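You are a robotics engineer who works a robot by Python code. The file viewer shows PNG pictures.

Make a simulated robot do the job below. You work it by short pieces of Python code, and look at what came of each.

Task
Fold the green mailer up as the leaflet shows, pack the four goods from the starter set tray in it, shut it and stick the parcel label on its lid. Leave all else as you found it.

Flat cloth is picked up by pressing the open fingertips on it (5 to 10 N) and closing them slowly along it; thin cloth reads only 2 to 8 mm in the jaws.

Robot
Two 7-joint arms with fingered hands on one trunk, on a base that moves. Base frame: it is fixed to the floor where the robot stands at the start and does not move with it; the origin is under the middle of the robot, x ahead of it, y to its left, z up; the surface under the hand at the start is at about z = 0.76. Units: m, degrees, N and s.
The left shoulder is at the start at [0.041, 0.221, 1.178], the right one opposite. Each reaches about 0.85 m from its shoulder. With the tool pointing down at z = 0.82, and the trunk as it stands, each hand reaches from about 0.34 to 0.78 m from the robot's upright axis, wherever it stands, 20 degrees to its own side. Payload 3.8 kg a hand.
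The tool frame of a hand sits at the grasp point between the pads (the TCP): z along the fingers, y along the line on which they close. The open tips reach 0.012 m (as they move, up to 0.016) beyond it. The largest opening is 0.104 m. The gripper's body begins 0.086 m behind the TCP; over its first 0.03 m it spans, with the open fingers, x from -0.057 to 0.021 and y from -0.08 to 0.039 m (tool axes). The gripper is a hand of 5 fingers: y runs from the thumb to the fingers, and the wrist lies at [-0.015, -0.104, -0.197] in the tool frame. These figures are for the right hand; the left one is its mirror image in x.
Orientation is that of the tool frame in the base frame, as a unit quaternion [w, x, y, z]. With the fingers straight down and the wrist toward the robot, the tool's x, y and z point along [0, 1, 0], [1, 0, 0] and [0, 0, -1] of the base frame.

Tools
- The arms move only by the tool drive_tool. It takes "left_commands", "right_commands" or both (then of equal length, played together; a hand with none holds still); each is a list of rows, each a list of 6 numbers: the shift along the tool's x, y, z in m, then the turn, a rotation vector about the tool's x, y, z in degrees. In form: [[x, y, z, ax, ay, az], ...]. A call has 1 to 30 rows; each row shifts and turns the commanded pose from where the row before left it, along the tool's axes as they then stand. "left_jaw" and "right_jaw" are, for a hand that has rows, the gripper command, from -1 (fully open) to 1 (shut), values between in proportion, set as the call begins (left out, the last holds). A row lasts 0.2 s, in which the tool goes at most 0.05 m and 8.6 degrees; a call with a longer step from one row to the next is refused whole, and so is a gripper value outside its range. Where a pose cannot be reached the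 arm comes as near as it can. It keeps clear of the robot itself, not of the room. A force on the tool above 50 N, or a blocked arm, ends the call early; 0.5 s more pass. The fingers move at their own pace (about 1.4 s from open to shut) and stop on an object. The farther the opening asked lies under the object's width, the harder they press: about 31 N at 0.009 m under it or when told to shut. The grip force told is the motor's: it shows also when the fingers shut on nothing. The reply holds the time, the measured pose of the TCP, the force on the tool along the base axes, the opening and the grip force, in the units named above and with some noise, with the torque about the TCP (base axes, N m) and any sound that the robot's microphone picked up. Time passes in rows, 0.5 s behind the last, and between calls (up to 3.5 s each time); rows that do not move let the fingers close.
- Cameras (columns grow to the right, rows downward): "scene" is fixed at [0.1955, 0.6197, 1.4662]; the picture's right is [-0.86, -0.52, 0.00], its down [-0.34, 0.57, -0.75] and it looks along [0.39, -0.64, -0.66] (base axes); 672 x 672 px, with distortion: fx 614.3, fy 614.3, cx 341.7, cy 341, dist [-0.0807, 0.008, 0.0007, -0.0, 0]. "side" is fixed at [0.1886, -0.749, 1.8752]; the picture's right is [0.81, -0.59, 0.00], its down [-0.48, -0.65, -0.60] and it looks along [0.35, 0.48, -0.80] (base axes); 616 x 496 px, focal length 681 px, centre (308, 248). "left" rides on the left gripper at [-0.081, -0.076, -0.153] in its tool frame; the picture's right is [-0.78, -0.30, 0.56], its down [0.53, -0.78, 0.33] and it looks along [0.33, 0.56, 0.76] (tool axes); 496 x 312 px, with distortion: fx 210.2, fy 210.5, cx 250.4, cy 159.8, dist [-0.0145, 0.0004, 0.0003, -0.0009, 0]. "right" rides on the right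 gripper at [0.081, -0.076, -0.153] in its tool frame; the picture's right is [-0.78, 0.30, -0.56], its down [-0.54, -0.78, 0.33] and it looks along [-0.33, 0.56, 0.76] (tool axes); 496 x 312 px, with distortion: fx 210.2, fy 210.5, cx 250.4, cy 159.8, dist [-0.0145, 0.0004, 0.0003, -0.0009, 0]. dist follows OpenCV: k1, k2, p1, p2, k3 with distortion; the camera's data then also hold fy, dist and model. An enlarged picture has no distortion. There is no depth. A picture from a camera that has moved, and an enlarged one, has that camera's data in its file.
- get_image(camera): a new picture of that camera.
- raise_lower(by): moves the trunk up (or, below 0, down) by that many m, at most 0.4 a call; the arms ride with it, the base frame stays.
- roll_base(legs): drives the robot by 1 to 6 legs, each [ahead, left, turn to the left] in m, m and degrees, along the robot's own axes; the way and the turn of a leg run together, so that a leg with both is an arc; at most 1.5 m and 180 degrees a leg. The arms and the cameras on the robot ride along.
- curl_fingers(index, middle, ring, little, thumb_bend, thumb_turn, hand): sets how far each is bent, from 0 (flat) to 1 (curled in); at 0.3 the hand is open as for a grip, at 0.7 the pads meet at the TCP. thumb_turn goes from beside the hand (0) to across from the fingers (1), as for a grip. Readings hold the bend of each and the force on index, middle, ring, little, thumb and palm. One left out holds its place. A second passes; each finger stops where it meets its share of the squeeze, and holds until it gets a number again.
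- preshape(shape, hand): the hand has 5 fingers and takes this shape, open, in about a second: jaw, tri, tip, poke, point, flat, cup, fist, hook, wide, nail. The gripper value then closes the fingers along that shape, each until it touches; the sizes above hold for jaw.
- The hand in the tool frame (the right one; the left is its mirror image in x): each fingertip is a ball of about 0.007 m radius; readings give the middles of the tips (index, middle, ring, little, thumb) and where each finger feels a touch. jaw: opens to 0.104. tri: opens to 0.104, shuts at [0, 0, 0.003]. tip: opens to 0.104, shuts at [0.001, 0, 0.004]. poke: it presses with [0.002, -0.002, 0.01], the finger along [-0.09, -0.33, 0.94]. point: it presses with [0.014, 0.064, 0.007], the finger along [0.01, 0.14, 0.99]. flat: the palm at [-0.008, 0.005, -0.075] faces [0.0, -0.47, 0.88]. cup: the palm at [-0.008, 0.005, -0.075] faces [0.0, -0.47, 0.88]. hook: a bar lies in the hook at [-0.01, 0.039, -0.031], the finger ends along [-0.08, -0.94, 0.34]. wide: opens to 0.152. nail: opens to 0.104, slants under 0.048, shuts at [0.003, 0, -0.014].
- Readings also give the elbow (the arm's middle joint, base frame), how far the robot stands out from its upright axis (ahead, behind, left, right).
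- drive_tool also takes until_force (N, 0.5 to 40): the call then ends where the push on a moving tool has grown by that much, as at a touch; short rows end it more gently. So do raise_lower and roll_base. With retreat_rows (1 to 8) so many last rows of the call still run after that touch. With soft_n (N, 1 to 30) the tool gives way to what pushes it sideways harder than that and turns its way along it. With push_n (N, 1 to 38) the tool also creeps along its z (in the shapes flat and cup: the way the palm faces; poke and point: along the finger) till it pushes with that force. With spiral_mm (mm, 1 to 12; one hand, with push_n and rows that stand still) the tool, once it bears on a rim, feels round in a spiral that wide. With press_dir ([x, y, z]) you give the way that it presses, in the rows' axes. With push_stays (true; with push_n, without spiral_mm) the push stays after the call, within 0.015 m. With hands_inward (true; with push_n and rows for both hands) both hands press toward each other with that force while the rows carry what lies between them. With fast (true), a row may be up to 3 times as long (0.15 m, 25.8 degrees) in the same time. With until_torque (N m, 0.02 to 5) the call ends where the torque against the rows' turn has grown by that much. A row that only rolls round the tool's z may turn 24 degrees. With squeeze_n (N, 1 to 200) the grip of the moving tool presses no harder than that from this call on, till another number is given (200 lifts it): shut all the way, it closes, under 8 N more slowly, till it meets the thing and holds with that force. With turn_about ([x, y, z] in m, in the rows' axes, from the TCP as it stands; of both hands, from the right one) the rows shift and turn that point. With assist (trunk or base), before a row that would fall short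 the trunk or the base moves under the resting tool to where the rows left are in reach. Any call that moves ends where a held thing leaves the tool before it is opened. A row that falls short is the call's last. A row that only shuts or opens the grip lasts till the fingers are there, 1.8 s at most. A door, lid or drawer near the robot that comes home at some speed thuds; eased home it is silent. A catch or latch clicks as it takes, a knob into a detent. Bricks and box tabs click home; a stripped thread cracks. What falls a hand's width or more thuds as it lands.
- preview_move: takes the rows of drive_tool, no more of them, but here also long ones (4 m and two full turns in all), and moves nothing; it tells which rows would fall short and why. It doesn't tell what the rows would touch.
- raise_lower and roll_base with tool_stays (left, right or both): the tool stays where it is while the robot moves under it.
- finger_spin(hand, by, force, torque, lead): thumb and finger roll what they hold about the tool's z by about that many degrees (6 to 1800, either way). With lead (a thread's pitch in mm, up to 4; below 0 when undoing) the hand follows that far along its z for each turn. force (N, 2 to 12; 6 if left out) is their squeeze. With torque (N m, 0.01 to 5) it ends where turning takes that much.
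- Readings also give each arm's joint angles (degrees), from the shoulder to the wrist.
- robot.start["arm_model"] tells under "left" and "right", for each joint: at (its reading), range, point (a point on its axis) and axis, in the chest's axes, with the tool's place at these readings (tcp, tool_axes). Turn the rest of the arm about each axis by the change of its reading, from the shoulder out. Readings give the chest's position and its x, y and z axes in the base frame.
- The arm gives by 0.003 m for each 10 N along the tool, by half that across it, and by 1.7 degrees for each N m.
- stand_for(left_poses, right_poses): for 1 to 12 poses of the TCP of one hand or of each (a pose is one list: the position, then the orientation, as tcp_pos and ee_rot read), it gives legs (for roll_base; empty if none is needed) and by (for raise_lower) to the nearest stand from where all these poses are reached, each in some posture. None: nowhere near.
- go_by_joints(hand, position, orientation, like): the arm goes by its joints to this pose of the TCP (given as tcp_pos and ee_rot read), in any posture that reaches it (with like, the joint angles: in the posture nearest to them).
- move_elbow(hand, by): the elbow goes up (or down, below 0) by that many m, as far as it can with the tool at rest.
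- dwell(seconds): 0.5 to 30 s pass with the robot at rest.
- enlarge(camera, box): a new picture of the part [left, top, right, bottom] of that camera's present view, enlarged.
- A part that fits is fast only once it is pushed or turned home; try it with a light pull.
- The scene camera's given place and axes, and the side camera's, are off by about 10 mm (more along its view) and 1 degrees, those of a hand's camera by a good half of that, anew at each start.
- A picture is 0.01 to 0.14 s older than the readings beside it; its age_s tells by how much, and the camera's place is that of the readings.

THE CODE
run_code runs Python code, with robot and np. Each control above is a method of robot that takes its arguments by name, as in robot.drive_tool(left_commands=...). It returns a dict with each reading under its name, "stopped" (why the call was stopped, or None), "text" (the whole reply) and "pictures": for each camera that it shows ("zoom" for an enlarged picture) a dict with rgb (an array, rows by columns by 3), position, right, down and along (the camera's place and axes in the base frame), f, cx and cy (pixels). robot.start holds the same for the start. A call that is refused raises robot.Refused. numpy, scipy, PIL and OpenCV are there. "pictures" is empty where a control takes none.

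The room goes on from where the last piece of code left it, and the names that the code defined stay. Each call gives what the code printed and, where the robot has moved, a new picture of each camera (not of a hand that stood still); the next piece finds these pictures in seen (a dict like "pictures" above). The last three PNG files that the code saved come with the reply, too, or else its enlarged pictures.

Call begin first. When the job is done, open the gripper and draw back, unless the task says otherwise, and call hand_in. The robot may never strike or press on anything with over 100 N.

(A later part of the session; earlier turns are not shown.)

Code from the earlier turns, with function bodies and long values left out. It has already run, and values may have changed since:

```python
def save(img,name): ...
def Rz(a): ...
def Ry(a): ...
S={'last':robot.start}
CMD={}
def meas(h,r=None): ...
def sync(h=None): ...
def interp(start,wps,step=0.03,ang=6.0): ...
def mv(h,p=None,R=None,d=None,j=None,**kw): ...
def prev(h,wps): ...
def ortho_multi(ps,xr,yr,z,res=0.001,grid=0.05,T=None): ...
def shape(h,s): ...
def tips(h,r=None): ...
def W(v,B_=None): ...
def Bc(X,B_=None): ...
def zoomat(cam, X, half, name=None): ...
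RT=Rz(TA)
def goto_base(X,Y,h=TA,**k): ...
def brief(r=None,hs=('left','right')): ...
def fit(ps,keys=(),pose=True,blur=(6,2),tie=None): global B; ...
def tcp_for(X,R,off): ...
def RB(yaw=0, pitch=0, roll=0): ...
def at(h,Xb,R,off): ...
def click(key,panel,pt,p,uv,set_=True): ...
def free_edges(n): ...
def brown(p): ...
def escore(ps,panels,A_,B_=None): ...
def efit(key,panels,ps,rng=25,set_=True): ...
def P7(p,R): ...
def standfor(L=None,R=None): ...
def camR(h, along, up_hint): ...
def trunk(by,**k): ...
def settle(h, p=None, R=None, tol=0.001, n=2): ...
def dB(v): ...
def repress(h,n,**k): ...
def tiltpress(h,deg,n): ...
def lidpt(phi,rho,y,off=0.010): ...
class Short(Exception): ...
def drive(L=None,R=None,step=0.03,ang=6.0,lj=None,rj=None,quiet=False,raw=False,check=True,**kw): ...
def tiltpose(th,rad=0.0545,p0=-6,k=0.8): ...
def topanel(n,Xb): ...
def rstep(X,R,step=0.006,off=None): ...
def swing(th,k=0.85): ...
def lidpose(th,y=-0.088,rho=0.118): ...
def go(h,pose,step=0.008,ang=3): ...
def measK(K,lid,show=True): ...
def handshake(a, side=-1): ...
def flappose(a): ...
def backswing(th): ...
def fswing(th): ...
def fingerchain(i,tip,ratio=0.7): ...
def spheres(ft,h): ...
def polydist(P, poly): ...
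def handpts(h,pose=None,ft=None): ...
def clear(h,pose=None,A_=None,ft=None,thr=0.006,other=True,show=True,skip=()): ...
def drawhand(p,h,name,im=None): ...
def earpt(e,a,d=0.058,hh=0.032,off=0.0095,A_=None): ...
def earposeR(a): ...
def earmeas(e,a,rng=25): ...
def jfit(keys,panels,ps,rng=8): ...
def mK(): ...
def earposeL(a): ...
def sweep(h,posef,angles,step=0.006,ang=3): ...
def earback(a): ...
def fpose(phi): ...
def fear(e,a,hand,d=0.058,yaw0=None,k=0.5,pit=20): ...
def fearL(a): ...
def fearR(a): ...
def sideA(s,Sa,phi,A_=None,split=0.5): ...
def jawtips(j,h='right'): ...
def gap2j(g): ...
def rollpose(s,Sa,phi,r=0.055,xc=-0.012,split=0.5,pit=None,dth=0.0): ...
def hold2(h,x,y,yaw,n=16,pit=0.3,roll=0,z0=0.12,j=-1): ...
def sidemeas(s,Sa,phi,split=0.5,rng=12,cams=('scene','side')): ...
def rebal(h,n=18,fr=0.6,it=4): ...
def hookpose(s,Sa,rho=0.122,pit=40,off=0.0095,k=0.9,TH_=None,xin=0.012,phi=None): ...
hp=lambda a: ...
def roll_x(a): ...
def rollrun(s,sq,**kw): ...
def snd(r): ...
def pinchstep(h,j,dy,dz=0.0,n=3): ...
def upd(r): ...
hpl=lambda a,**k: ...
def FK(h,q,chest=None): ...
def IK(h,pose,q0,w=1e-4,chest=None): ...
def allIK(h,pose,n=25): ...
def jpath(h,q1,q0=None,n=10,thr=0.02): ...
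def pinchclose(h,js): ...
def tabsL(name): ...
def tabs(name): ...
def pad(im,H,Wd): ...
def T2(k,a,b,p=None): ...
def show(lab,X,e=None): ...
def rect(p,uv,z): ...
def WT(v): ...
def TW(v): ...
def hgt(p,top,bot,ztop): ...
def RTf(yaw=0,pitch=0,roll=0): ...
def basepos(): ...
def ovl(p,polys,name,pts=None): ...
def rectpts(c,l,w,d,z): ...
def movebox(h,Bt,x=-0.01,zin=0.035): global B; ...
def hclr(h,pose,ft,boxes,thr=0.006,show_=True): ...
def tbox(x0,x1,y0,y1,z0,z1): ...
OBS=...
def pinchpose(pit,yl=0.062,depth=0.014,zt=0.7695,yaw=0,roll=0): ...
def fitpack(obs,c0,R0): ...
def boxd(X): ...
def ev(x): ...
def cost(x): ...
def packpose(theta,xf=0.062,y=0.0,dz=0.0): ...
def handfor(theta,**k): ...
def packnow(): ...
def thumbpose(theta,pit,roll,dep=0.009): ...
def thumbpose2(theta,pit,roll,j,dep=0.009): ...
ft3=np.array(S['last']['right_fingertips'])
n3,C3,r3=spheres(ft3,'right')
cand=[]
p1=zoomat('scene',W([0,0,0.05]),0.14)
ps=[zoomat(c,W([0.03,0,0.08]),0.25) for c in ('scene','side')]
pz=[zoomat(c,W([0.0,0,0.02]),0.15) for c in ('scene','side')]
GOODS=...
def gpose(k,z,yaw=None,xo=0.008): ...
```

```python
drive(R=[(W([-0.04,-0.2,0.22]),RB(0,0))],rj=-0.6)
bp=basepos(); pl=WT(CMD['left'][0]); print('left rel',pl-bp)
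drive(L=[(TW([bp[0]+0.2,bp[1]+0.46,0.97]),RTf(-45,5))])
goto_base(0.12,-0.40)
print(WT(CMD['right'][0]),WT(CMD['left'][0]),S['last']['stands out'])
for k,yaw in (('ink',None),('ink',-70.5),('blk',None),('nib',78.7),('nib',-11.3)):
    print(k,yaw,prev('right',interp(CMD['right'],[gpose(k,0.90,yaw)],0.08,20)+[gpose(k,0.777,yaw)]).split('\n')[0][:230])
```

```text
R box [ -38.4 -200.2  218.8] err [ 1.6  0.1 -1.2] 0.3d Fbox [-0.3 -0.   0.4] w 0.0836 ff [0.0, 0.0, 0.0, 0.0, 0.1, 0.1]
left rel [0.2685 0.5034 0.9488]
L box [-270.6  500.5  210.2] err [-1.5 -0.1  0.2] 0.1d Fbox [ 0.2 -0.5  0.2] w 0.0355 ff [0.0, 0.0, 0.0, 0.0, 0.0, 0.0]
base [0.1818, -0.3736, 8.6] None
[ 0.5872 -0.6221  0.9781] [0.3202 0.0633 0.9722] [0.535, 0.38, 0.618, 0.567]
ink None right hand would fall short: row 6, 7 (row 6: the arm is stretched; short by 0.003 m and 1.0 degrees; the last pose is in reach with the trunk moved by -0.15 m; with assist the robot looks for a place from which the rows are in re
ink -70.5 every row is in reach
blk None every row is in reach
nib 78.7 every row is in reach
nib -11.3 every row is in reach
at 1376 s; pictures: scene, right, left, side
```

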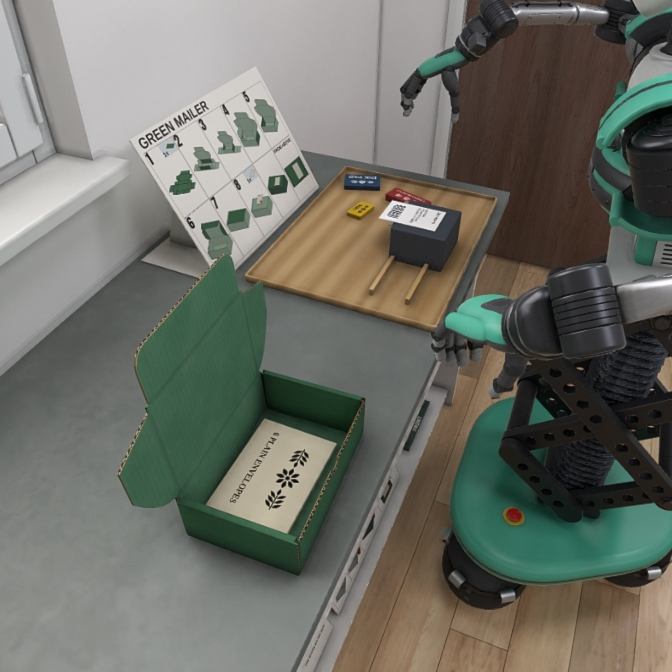

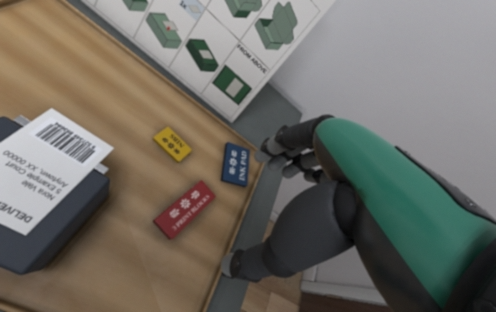

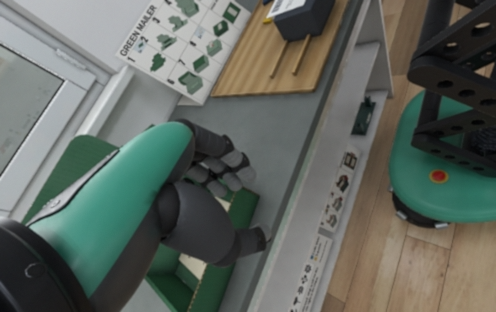

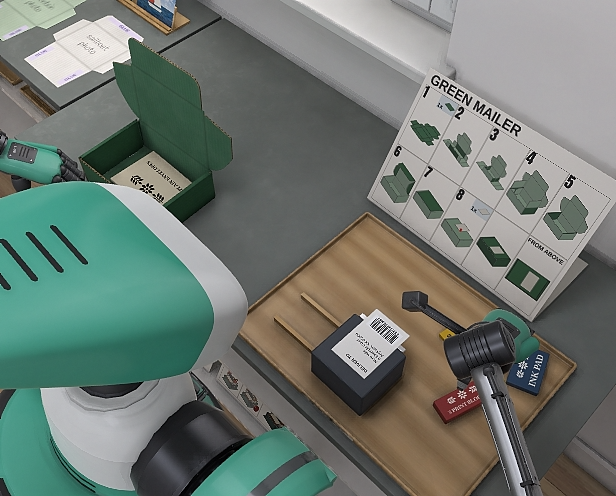

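```python
trunk(-0.12,tool_stays='both')
for k in GOODS:
    g_=GOODS[k]; OBS[k]=(TW([*g_['c'],(g_['top']+0.7675)/2]),RT@Rz(g_['d']),np.array([g_['l']/2,g_['w']/2,(g_['top']-0.7675)/2]))
OBS['leaf']=(TW([0.89,-0.395,0.895]),RT@Ry(20),np.array([0.004,0.215,0.15]))
def hover(k,yaw=None,j=None,z=0.815,xo=0.008):
    g_=GOODS[k]; P=gpose(k,z,yaw,xo)
    w_=g_['w'] if yaw is None or abs(((yaw-g_['d'])%180)-90)<20 else g_['l']
    j=gap2j(w_+0.014+0.016) if j is None else j
    ob={kk:v for kk,v in OBS.items() if kk not in('trayfloor','table')}
    hclr('right',gpose(k,0.7785,yaw,xo),jawtips(j),ob,thr=0.012)
    print(prev('right',interp(CMD['right'],[gpose(k,0.90,yaw,xo)],0.08,20)+[gpose(k,0.777,yaw,xo)]).split('\n')[0][:230])
    drive(R=[gpose(k,0.90,yaw,xo)],rj=j); sync('right'); drive(R=[P],step=0.02)
    print(S['last']['right_joint angles'],WT(S['last']['right_elbow']))
    tp=tips('right'); tp2=tp.copy(); tp2[:,2]=g_['top']; RP=rectpts(g_['c'],g_['l'],g_['w'],g_['d'],g_['top'])
    ims=[ovl(zoomat(c,TW([*g_['c'],0.79]),0.08),[RP],None,tp2) for c in ('scene','side','right')]
    save(np.hstack([pad(i,672,i.shape[1]) for i in ims]),'a.png')
hover('ink')
```

```text
chest [ 0.1847 -0.3966  1.0257] [-0.109, 0.347] None
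   hclr: rimR/th3 -4 rimR/th2 3 ink/mid3 7 ink/idx3 7 ink/th3 8 ink/ring3 8 ink/idx2 10 ink/lit3 11
every row is in reach
R box [ 159.  -826.8  139.9] err [ 1.   0.1 -0.1] 0.6d Fbox [-0.5  0.5 -0.2] w 0.0721 ff [0.0, 0.1, 0.0, 0.1, 0.0, 0.0]
R box [ 157.1 -827.6   54.6] err [-0.7 -1.  -0.4] 0.4d Fbox [ 0.3 -0.6  0.6] w 0.0721 ff [0.0, 0.0, 0.0, 0.1, 0.0, 0.0]
[96.6, 41.8, -66.7, 55.5, 111.2, -101.0, -91.3] [ 0.4612 -0.7901  0.9743]
at 1384 s; pictures: scene, right, side, a.png
```

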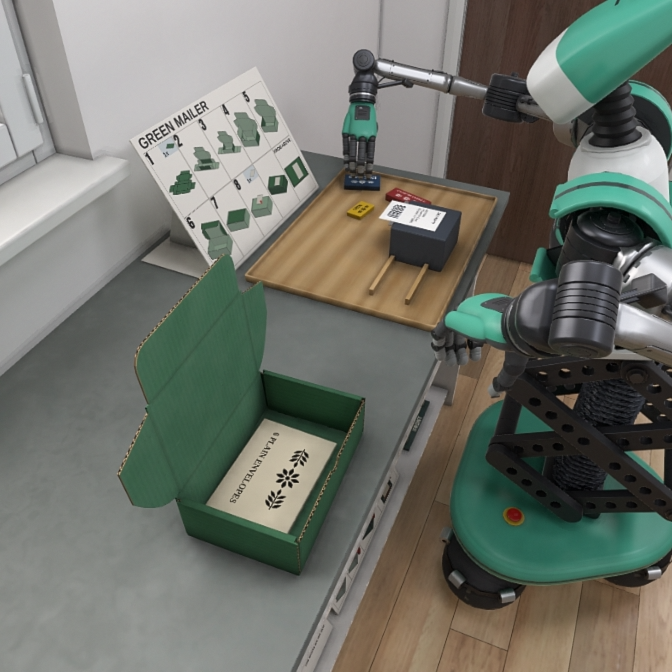

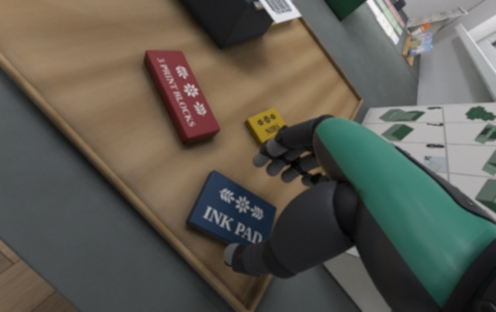

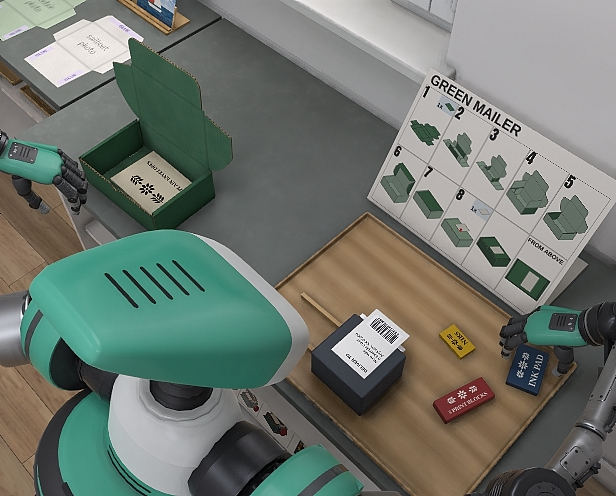

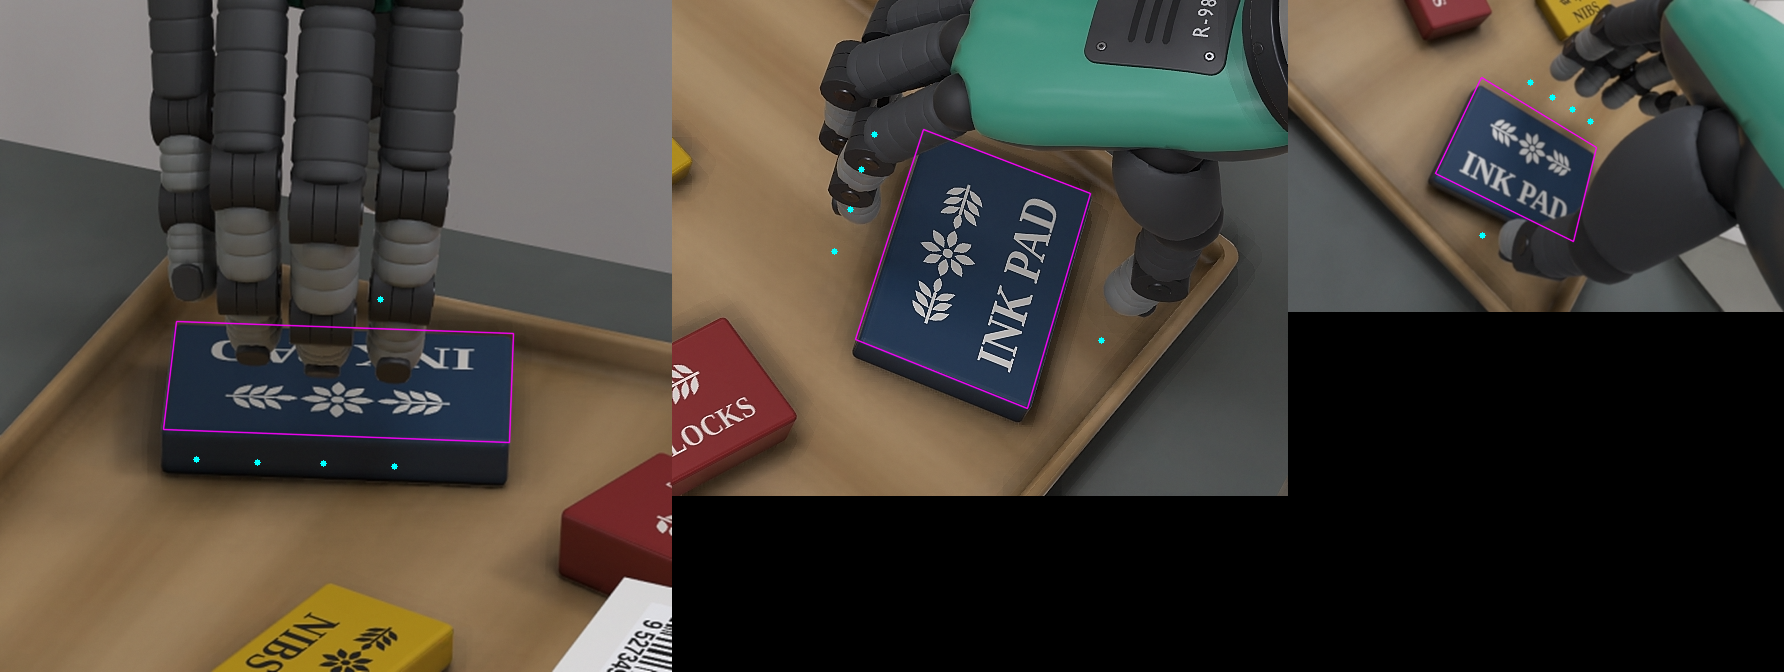

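```python
def grab(k,yaw=None,xo=0.008,yo=0.0,j=None,sq=10,lift=0.11):
    P=gpose(k,0.80,yaw,xo); P=(P[0]+P[1]@np.array([0,yo,0]),P[1])
    drive(R=[P],step=0.012,rj=j); sync('right')
    drive(R=[(np.r_[P[0][:2],0.787],P[1])],step=0.008,quiet=True)
    r=mv('right',d=[0,0,-0.014],step=0.002,until_force=2.0,quiet=True); t=WT(tips('right')); print('touch',r.get('right_touch'),t[:,2])
    if t[[0,1,4],2].min()>0.779: print('too high'); return False
    mv('right',d=[0,0,0.0018],quiet=True)
    r=upd(robot.drive_tool(right_commands=[[0]*6]*6,right_jaw=1.0,squeeze_n=sq)); brief(r,('right',)); print(r.get('right_touch'))
    r=mv('right',d=[0,0,0.015],step=0.004,quiet=True)
    r=mv('right',d=[0,0,lift-0.015],step=0.015); print(r.get('right_touch'))
    return not r['stopped']
ok=grab('ink',xo=-0.002,yo=0.002,j=gap2j(0.056+0.014+0.013))
pt_,Rt_=meas('right',S['last'])
pp=[zoomat(c,pt_,0.08) for c in ('scene','side')]
save(np.hstack([pad(p['rgb'],672,p['rgb'].shape[1]) for p in pp]),'a.png')
```

```text
R box [ 167.7 -822.4   39.8] err [ 0.8 -0.4 -0.2] 0.5d Fbox [-0.1 -0.2 -0.2] w 0.0688 ff [0.0, 0.0, 0.0, 0.0, 0.0, 0.0]
touch [None, [-0.0076, 0.0394, 0.0128], None, None, None] [0.7745 0.7756 0.778  0.7914 0.776 ]
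R box [ 164.  -821.9   19.5] err [-2.8  0.5 -1.2] 0.1d Fbox [ 0.7  0.1 -0.1] w 0.0495 ff [5.0, 2.9, 1.7, 0.0, 9.7, 0.1]
[[0.0053, 0.0262, 0.0039], [-0.0111, 0.0251, 0.0031], [-0.0287, 0.0239, -0.0002], None, [0.0009, -0.0309, 0.0039]]
R box [ 165.6 -822.2  129.4] err [-1.2  0.5 -1.3] 0.1d Fbox [ 0.   0.1 -0.3] w 0.0483 ff [5.0, 2.7, 1.5, 0.0, 9.2, 0.0]
[[0.0058, 0.0249, 0.0041], [-0.011, 0.0246, 0.0038], [-0.0286, 0.0238, 0.0002], None, [0.0008, -0.0313, 0.0034]]
at 1393 s; pictures: scene, right, side, a.png
```

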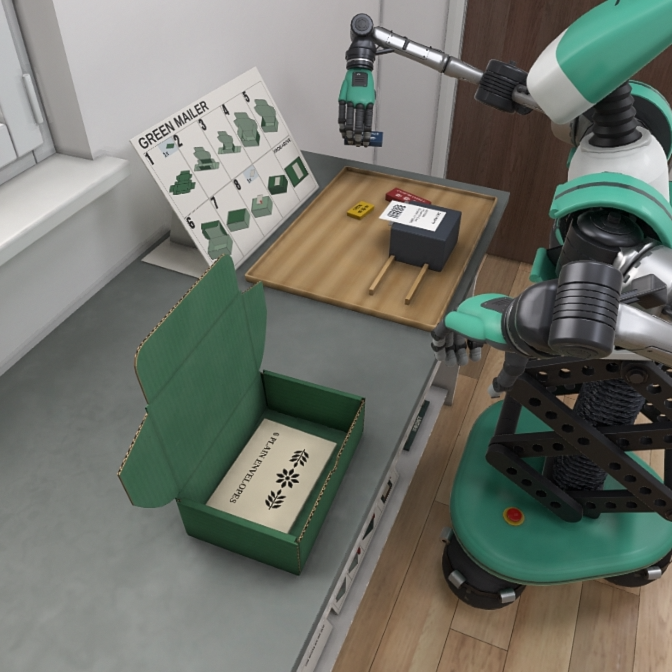

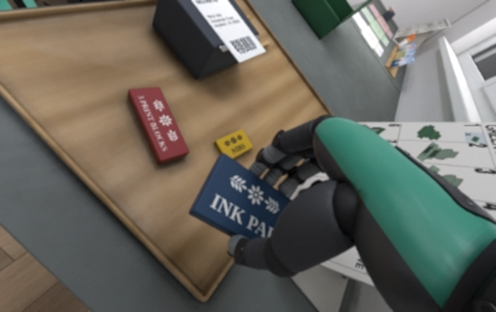

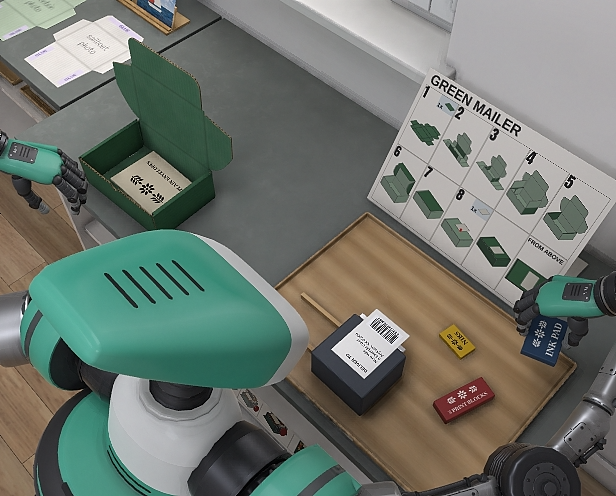

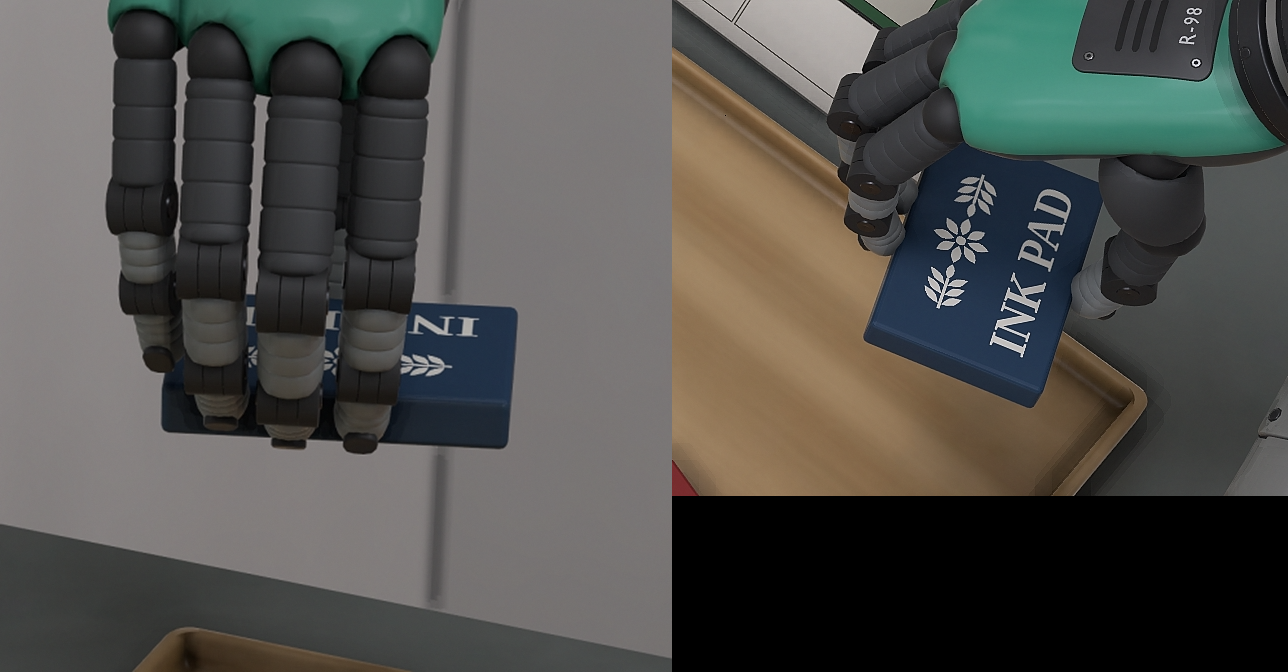

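```python
def carry(yawT=92):
    drive(R=[(np.r_[CMD['right'][0][:2],0.93],CMD['right'][1]),(TW([0.57,-0.60,0.945]),RTf(yawT,0))],step=0.03)
    print('elbow',WT(S['last']['right_elbow']))
    assert S['last']['right_elbow'][2]>0.93
    goto_base(0.08,0.17); print(WT(CMD['right'][0]))
def place(Xb,yaw,off,zrest,jopen,pit=0):
    R=RB(yaw,pit); ft=S['last']['right_fingertips']
    P=lambda z: at('right',[Xb[0],Xb[1],z],R,off)
    clear('right',P(zrest),thr=0.006,ft=jawtips(jopen),skip=('base',))
    drive(R=[P(0.14)],step=0.03); sync('right'); drive(R=[P(zrest+0.012)],step=0.015)
    r=drive(R=[P(zrest-0.004)],step=0.002,until_force=1.8)
    r=upd(robot.drive_tool(right_commands=[[0]*6]*4,right_jaw=jopen)); brief(r,('right',))
    mv('right',d=[0,0,0.02],step=0.006,quiet=True); mv('right',d=[0,0,0.12],step=0.025,quiet=True)
carry()
place((0.008,0.046),90,[0.003,-0.003,0.012],0.009,gap2j(0.056+0.014+0.01))
drive(R=[(W([-0.02,-0.19,0.185]),RB(90,0))])
pz=[zoomat(c,W([0.0,0,0.02]),0.15) for c in ('scene','side')]
save(np.hstack([ortho_multi([p],(-0.1,0.1),(-0.14,0.14),0.021,res=0.0005,T=W) for p in pz]),'a.png')
```

```text
R box [  -7.7 -758.4  184. ] err [-1.8  1.5 -1. ] 0.5d Fbox [-0.6 -0.1 -0.7] w 0.0481 ff [4.8, 2.6, 1.6, 0.0, 9.1, 0.0]
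elbow [ 0.3487 -0.8827  1.0061]
base [0.0514, 0.1757, 8.4] None
[ 0.5233 -0.0351  0.9433]
   clr: IL/mid1 0 IL/mid2 0 KeL/mid1 4 KeL/mid2 4 IL/ring1 5 IL/ring2 5 IL/mid3 6 table/mid3 6
R box [  9.8  50.6 154.5] err [-1.4  1.3  2.5] 0.4d Fbox [-0.4  0.4 -0.8] w 0.0481 ff [5.2, 2.6, 1.3, 0.0, 9.2, 0.0]
R box [11.  48.  30.1] err [ 0.2 -1.  -2.9] 0.4d Fbox [-0.4  0.2  0.3] w 0.0481 ff [5.1, 2.8, 1.2, 0.1, 9.3, 0.0]
R box [11.1 48.3 24.5] err [0. 0. 0.] 0.0d Fbox [ 0.2 -0.  -0.9] w 0.0481 ff [4.9, 3.0, 1.3, 0.0, 9.2, 0.1]
  >> stopped in row 6 (right hand): the force on the tool changed by as much as was asked; the commanded pose now lies on the row's line, as far along as the tool got
R box [11.2 48.5 24.2] err [ 0.   0.2 -0.3] 0.1d Fbox [ 0.4 -0.1 -0.2] w 0.0676 ff [0.0, 0.1, 0.0, 0.1, 0.0, 0.1]
R box [ -20.1 -189.9  183. ] err [-0.1  0.  -2. ] 0.4d Fbox [ 0.2 -0.4 -0.4] w 0.0664 ff [0.0, 0.1, 0.1, 0.1, 0.1, 0.1]
at 1412 s; pictures: scene, right, left, side, a.png
```

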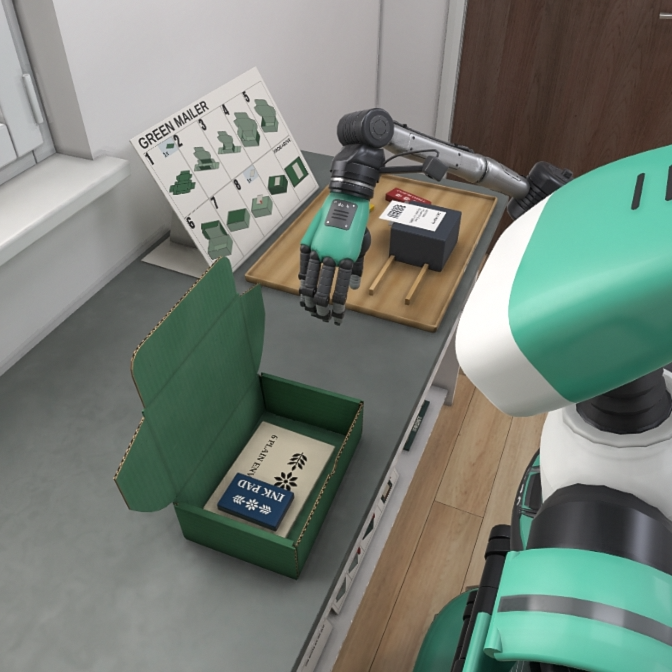

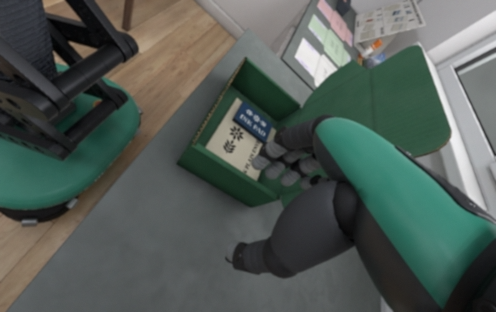

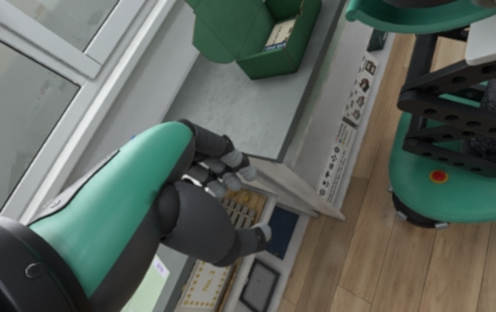

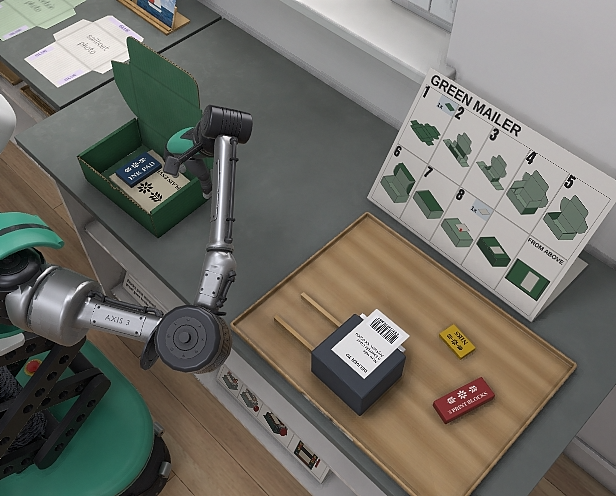

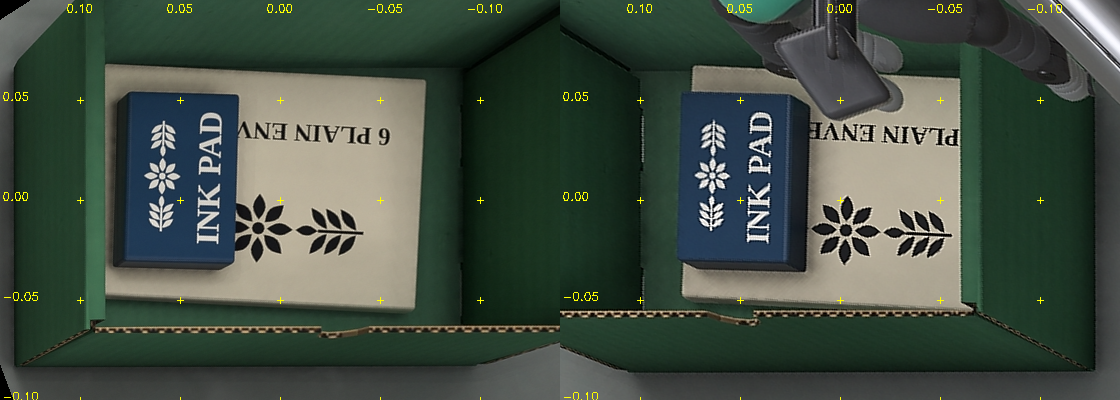

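```python
del OBS['ink']
def refit(keys=('K','lid')):
    ps=[zoomat(c,W([0.03,0,0.08]),0.25) for c in ('scene','side')]; fit(ps,keys=keys); return ps
drive(R=[(TW([0.52,-0.10,0.96]),RTf(80,0))])
ps=refit()
print('elbow',WT(S['last']['right_elbow'])); assert S['last']['right_elbow'][2]>0.93
goto_base(0.10,-0.33); print(WT(CMD['right'][0]))
hover('blk')
```

```text
R box [ -34.2 -258.6  199.4] err [-0.3 -0.3 -0.6] 0.3d Fbox [-0.5  0.6 -0.5] w 0.0664 ff [0.0, 0.0, 0.0, 0.0, 0.1, 0.0]
B [0.5419 0.1658 0.76  ] 10.65 {'K': np.float64(89.0), 'lid': np.float64(-3.6)}
elbow [ 0.2501 -0.3357  1.0134]
base [0.1483, -0.3085, 9.2] None
[ 0.5485 -0.5924  0.9601]
   hclr: blk/mid3 7 blk/idx3 7 blk/th3 8 blk/ring3 8 blk/lit3 8 blk/idx2 10
every row is in reach
R box [  31.5 -777.9  140.1] err [-1.6  1.4  0.1] 0.3d Fbox [-1.5  0.1  0.2] w 0.0535 ff [0.0, 0.1, 0.1, 0.0, 0.1, 0.0]
R box [  33.7 -781.7   55.6] err [ 1.2 -1.9  0.6] 0.4d Fbox [-0.8 -0.1  0.7] w 0.0536 ff [0.0, 0.1, 0.0, 0.1, 0.0, 0.0]
[79.1, 80.4, -57.7, 105.9, 114.6, -69.7, -51.0] [ 0.2845 -0.8288  0.9858]
at 1419 s; pictures: scene, right, left, side, a.png
```

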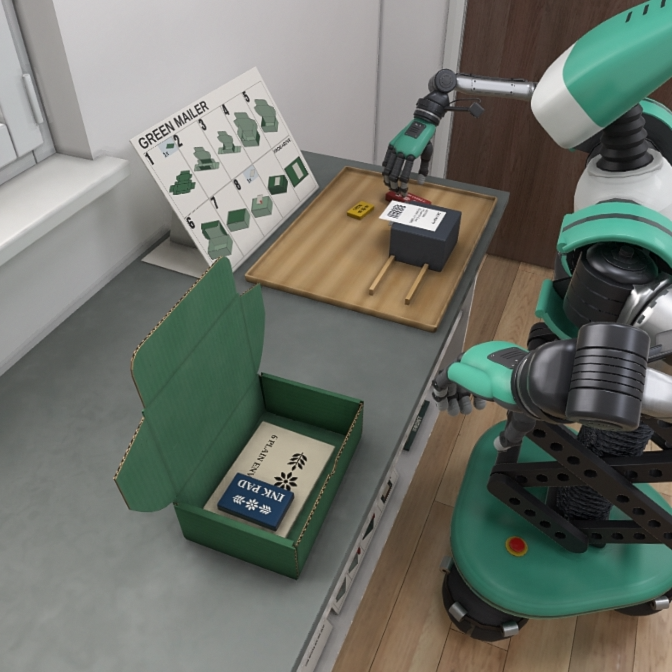

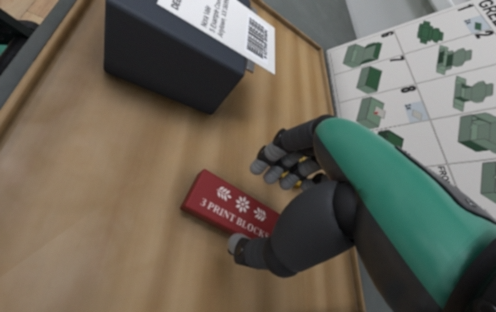

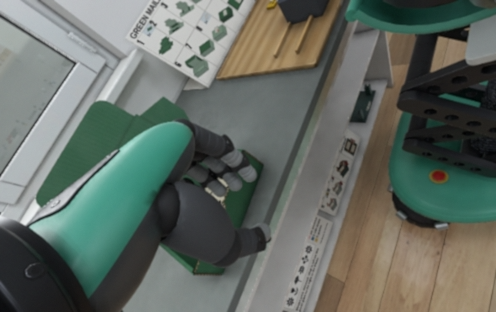

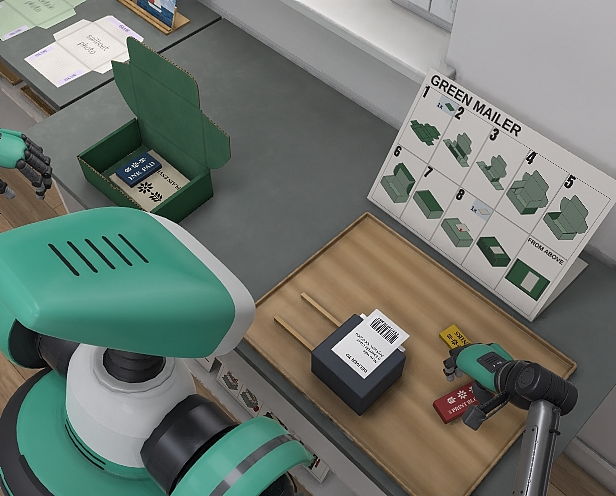

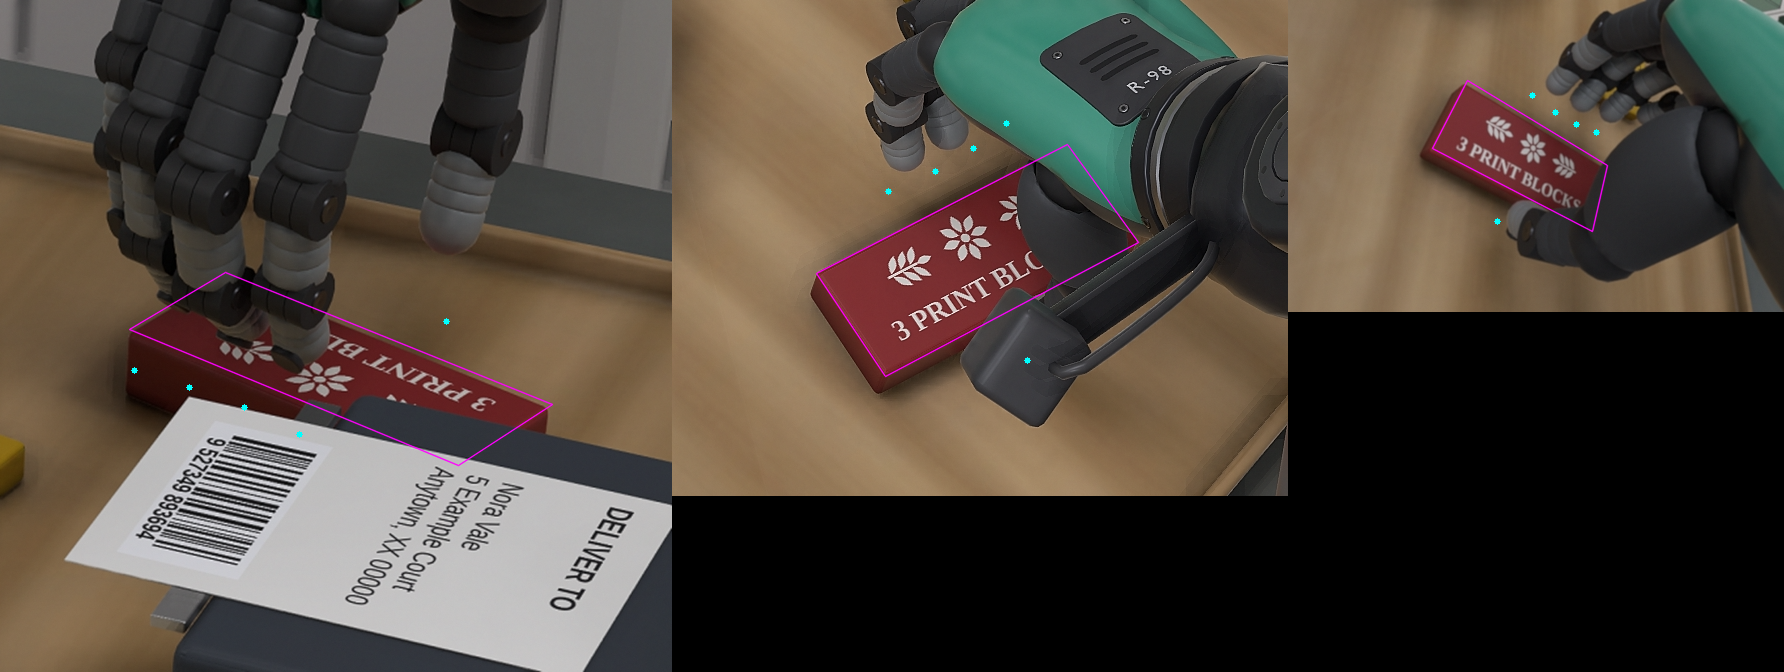

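```python
ok=grab('blk',xo=0.003)
assert ok
def carry(yawT=92):
    pT=WT(CMD['right'][0]); bp=basepos()
    drive(R=[(np.r_[CMD['right'][0][:2],0.93],CMD['right'][1]),(TW([bp[0]+0.44,bp[1]-0.21,0.945]),RTf(yawT,0))],step=0.03)
    print('elbow',WT(S['last']['right_elbow']))
    assert S['last']['right_elbow'][2]>0.93
    goto_base(0.08,0.17); print(WT(CMD['right'][0]))
carry()
jo=gap2j(0.039+0.014+0.009)
for y in (-0.05,-0.056):
    print(y,end=''); clear('right',at('right',[0.008,y,0.009],RB(90,0),[-0.003,-0.002,0.012]),thr=0.012,ft=jawtips(jo),skip=('base',))
print(S['last']['right_touch'])
```

```text
R box [  39.7 -782.    40.3] err [ 2.3 -0.3  0.3] 0.5d Fbox [ 0.2 -0.5  0.1] w 0.0536 ff [0.0, 0.1, 0.1, 0.1, 0.1, 0.0]
touch [[0.0101, 0.0364, 0.0122], None, None, None, None] [0.7731 0.7725 0.7779 0.7905 0.7742]
R box [  37.5 -780.3   19.6] err [ 0.4 -0.1  0.5] 0.1d Fbox [-0.6  0.8 -0.6] w 0.0341 ff [5.7, 2.8, 1.5, 0.0, 9.9, 0.0]
[[0.0053, 0.0191, 0.0035], [-0.0112, 0.0182, 0.0041], [-0.0266, 0.0173, 0.0001], None, [0.0008, -0.0206, 0.003]]
R box [  36.8 -780.9  129.9] err [-0.2 -0.8  0.8] 0.1d Fbox [0.4 0.7 0.1] w 0.0343 ff [5.6, 3.3, 1.3, 0.0, 9.9, 0.1]
[[0.0055, 0.0192, 0.0042], [-0.0109, 0.018, 0.0041], [-0.0276, 0.0182, -0.0002], None, [0.0, -0.0219, 0.0031]]
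R box [ -28.6 -700.7  187.3] err [1.  0.7 2.3] 0.3d Fbox [ 0.1 -0.2  0.2] w 0.0343 ff [5.6, 2.8, 1.2, 0.0, 9.5, 0.0]
elbow [ 0.3265 -0.8126  0.9933]
base [0.0582, 0.19, 8.2] None
[ 0.5174 -0.0368  0.9468]
-0.05   clr: table/mid3 6 table/idx3 6 table/th3 7 IR/th1 7 PR/th1 8 IR/th2 9 table/ring3 10 IR/th3 10
-0.056   clr: IR/th1 1 PR/th1 3 IR/th2 3 IR/th3 4 PR/th2 5 table/mid3 6 table/idx3 6 table/th3 7
[[0.0068, 0.0189, 0.0046], [-0.0098, 0.0182, 0.0038], [-0.0263, 0.017, -0.0001], None, [0.0015, -0.0213, 0.0026]]
at 1433 s; pictures: scene, right, left, side
```

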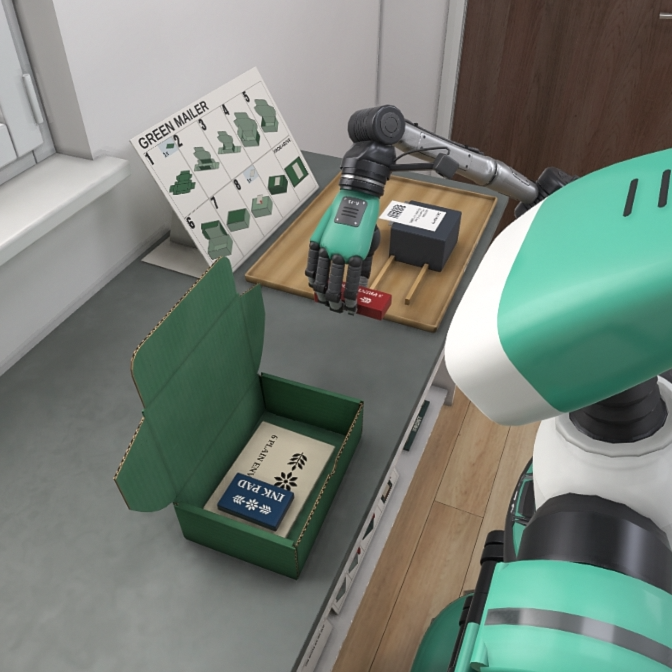

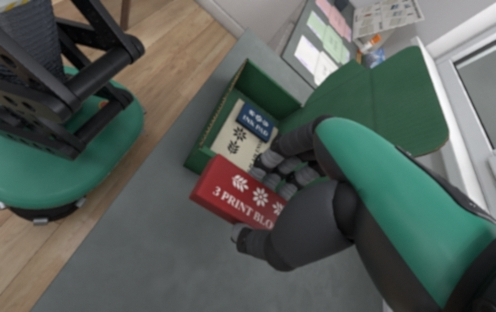

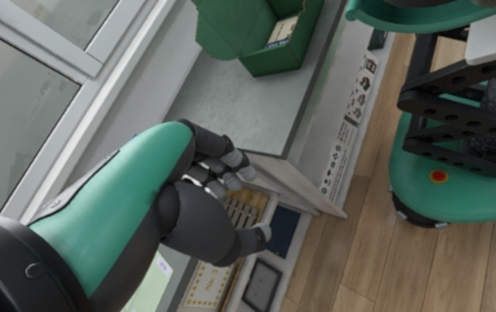

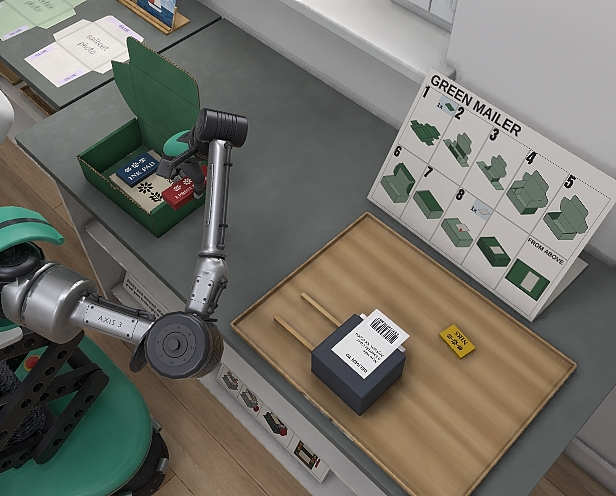

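```python
del OBS['blk']
place((0.010,-0.052),90,[-0.003,-0.002,0.012],0.009,jo)
drive(R=[(TW([0.52,-0.10,0.96]),RTf(80,0))])
ps=refit()
pz=[zoomat(c,W([0.0,0,0.02]),0.15) for c in ('scene','side')]
save(np.hstack([ortho_multi([p],(-0.1,0.1),(-0.14,0.14),0.023,res=0.0005,T=W) for p in pz]),'b.png')
print('elbow',WT(S['last']['right_elbow'])); assert S['last']['right_elbow'][2]>0.93
goto_base(0.11,-0.30); print(WT(CMD['right'][0]))
shape('right','tri')
r=upd(robot.drive_tool(right_commands=[[0]*6]*5,right_jaw=gap2j(0.059+0.014+0.016))); print(r['right_fingertips'],r['right_bend'])
```

```text
clr: IR/th1 5 table/mid3 6 table/idx3 6
R box [  8.9 -49.9 150.6] err [ 1.9  0.5 -1.4] 0.0d Fbox [ 0.2  0.8 -0.3] w 0.0343 ff [5.6, 2.5, 1.7, 0.0, 9.7, 0.0]
R box [  6.6 -47.9  34.4] err [-0.8  2.   1.4] 0.2d Fbox [ 0.6 -1.   0.2] w 0.0343 ff [5.5, 2.5, 1.7, 0.0, 9.7, 0.0]
R box [  5.6 -49.4  25.6] err [0. 0. 0.] 0.0d Fbox [-0.3 -1.1  0.8] w 0.0343 ff [5.7, 2.7, 1.2, 0.1, 9.8, 0.0]
  >> stopped in row 7 (right hand): the force on the tool changed by as much as was asked; the commanded pose now lies on the row's line, as far along as the tool got
R box [  5.7 -49.5  25.2] err [ 0.1  0.  -0.4] 0.2d Fbox [-0.7  0.2 -0.2] w 0.0464 ff [0.0, 0.0, 0.0, 0.0, 0.0, 0.0]
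R box [ -32.6 -265.8  200.6] err [ 1.3 -1.1  0.6] 0.2d Fbox [ 0.4  0.2 -0.5] w 0.0464 ff [0.1, 0.1, 0.0, 0.0, 0.0, 0.0]
B [0.5412 0.1661 0.76  ] 10.5 {'K': np.float64(88.8), 'lid': np.float64(-3.5)}
elbow [ 0.2488 -0.3245  1.0051]
base [0.1501, -0.2798, 7.9] None
[ 0.5451 -0.5784  0.9603]
right tri bend [0.31, 0.31, 0.94, 0.93, 0.34, 0.98] tips [[0.0086, 0.0578, 0.0034], [-0.009, 0.0575, 0.0043], [-0.0257, -0.0064, -0.0539], [-0.0373, -0.0074, -0.0574], [-0.0002, -0.0592, 0.0025]]
[[0.0083, 0.0433, 0.0036], [-0.0087, 0.0435, 0.0039], [-0.0245, -0.0073, -0.0556], [-0.0363, -0.0083, -0.0612], [-0.0001, -0.0446, 0.0029]] [0.42, 0.42, 0.95, 0.96, 0.42, 0.99]
at 1452 s; pictures: scene, right, left, side, b.png
```

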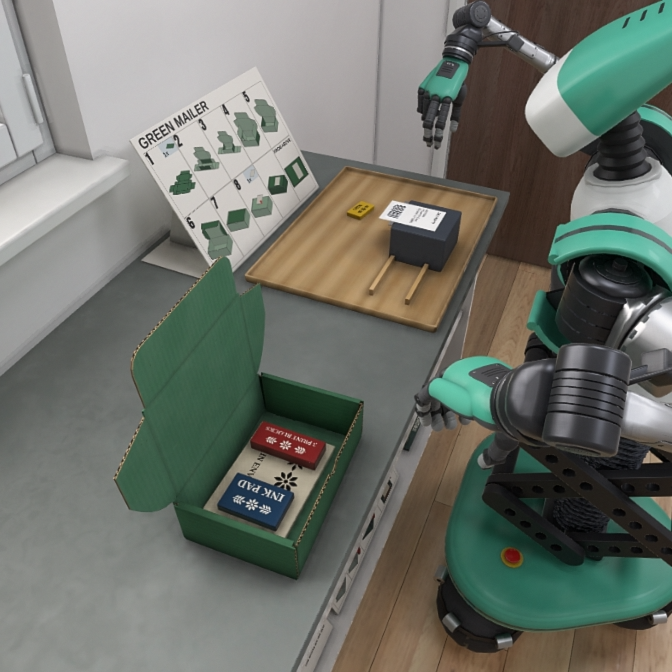

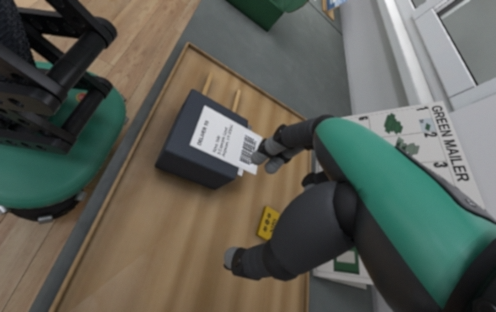

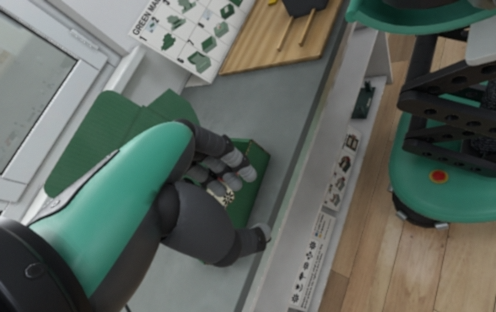

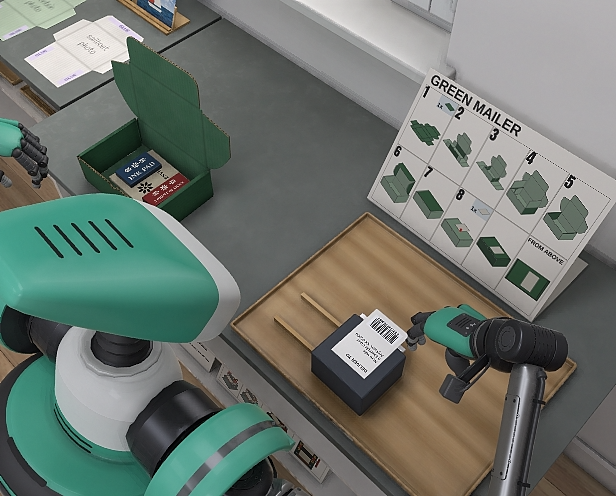

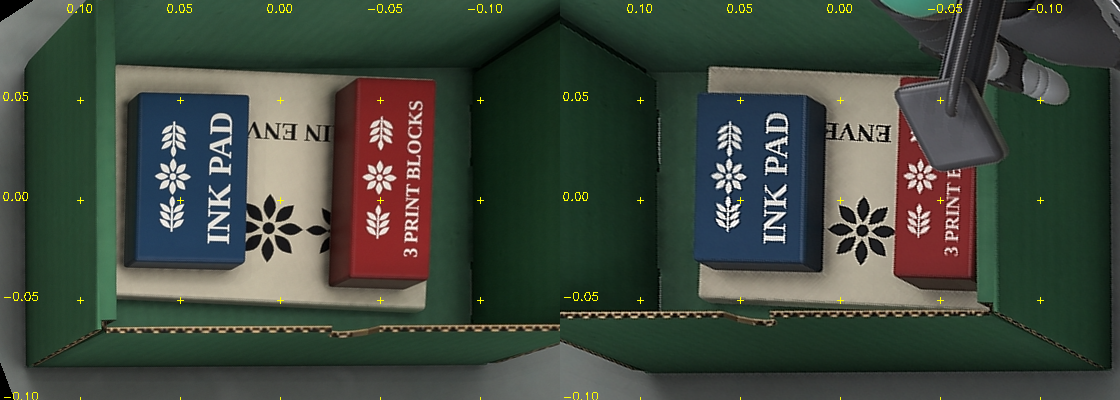

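```python
import inspect
hover('nib',78.7,xo=0)
print(S['last']['right_opening'] if 'right_opening' in S['last'] else [k for k in S['last']])
print(np.round(S['last']['right_fingertips'],4))
```

```text
hclr: nib/idx3 7 nib/mid3 7 nib/th3 7 nib/idx2 11 nib/ring3 11 nib/th2 12
every row is in reach
R box [ 130.1 -705.   140. ] err [-0.7  2.6  0. ] 0.5d Fbox [-0.7 -0.3 -0.8] w 0.0739 ff [0.0, 0.1, 0.0, 0.1, 0.1, 0.0]
R box [ 131.6 -708.4   55.2] err [ 1.4 -0.5  0.2] 0.3d Fbox [ 0.2 -0.4 -0.1] w 0.0739 ff [0.0, 0.1, 0.0, 0.1, 0.0, 0.0]
[83.6, 53.3, -53.5, 82.4, 103.3, -82.0, -54.8] [ 0.3895 -0.7385  0.9412]
['stopped', 'text', 'clock', 'left_tcp_pos', 'left_ee_rot', 'left_force', 'left_wrist_torque', 'left_width', 'left_gripper_force', 'left_shape', 'left_bend', 'left_finger forces', 'left_fingertips', 'left_joint angles', 'left_elbow', 'right_tcp_pos', 'right_ee_rot', 'right_force', 'right_wrist_torque', 'right_width', 'right_gripper_force', 'right_shape', 'right_bend', 'right_finger forces', 'right_fingertips', 'right_joint angles', 'right_elbow', "right joints allow a turn about the tool's z of", 'trunk travel left (down, up)', 'robot x, y, heading', 'stands out', 'chest position', 'chest axes', 'pictures']
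[[ 0.0083  0.0433  0.0036]
 [-0.0087  0.0435  0.0039]
 [-0.0245 -0.0073 -0.0556]
 [-0.0363 -0.0083 -0.0612]
 [-0.0001 -0.0446  0.0029]]
at 1455 s; pictures: scene, right, side, a.png
```

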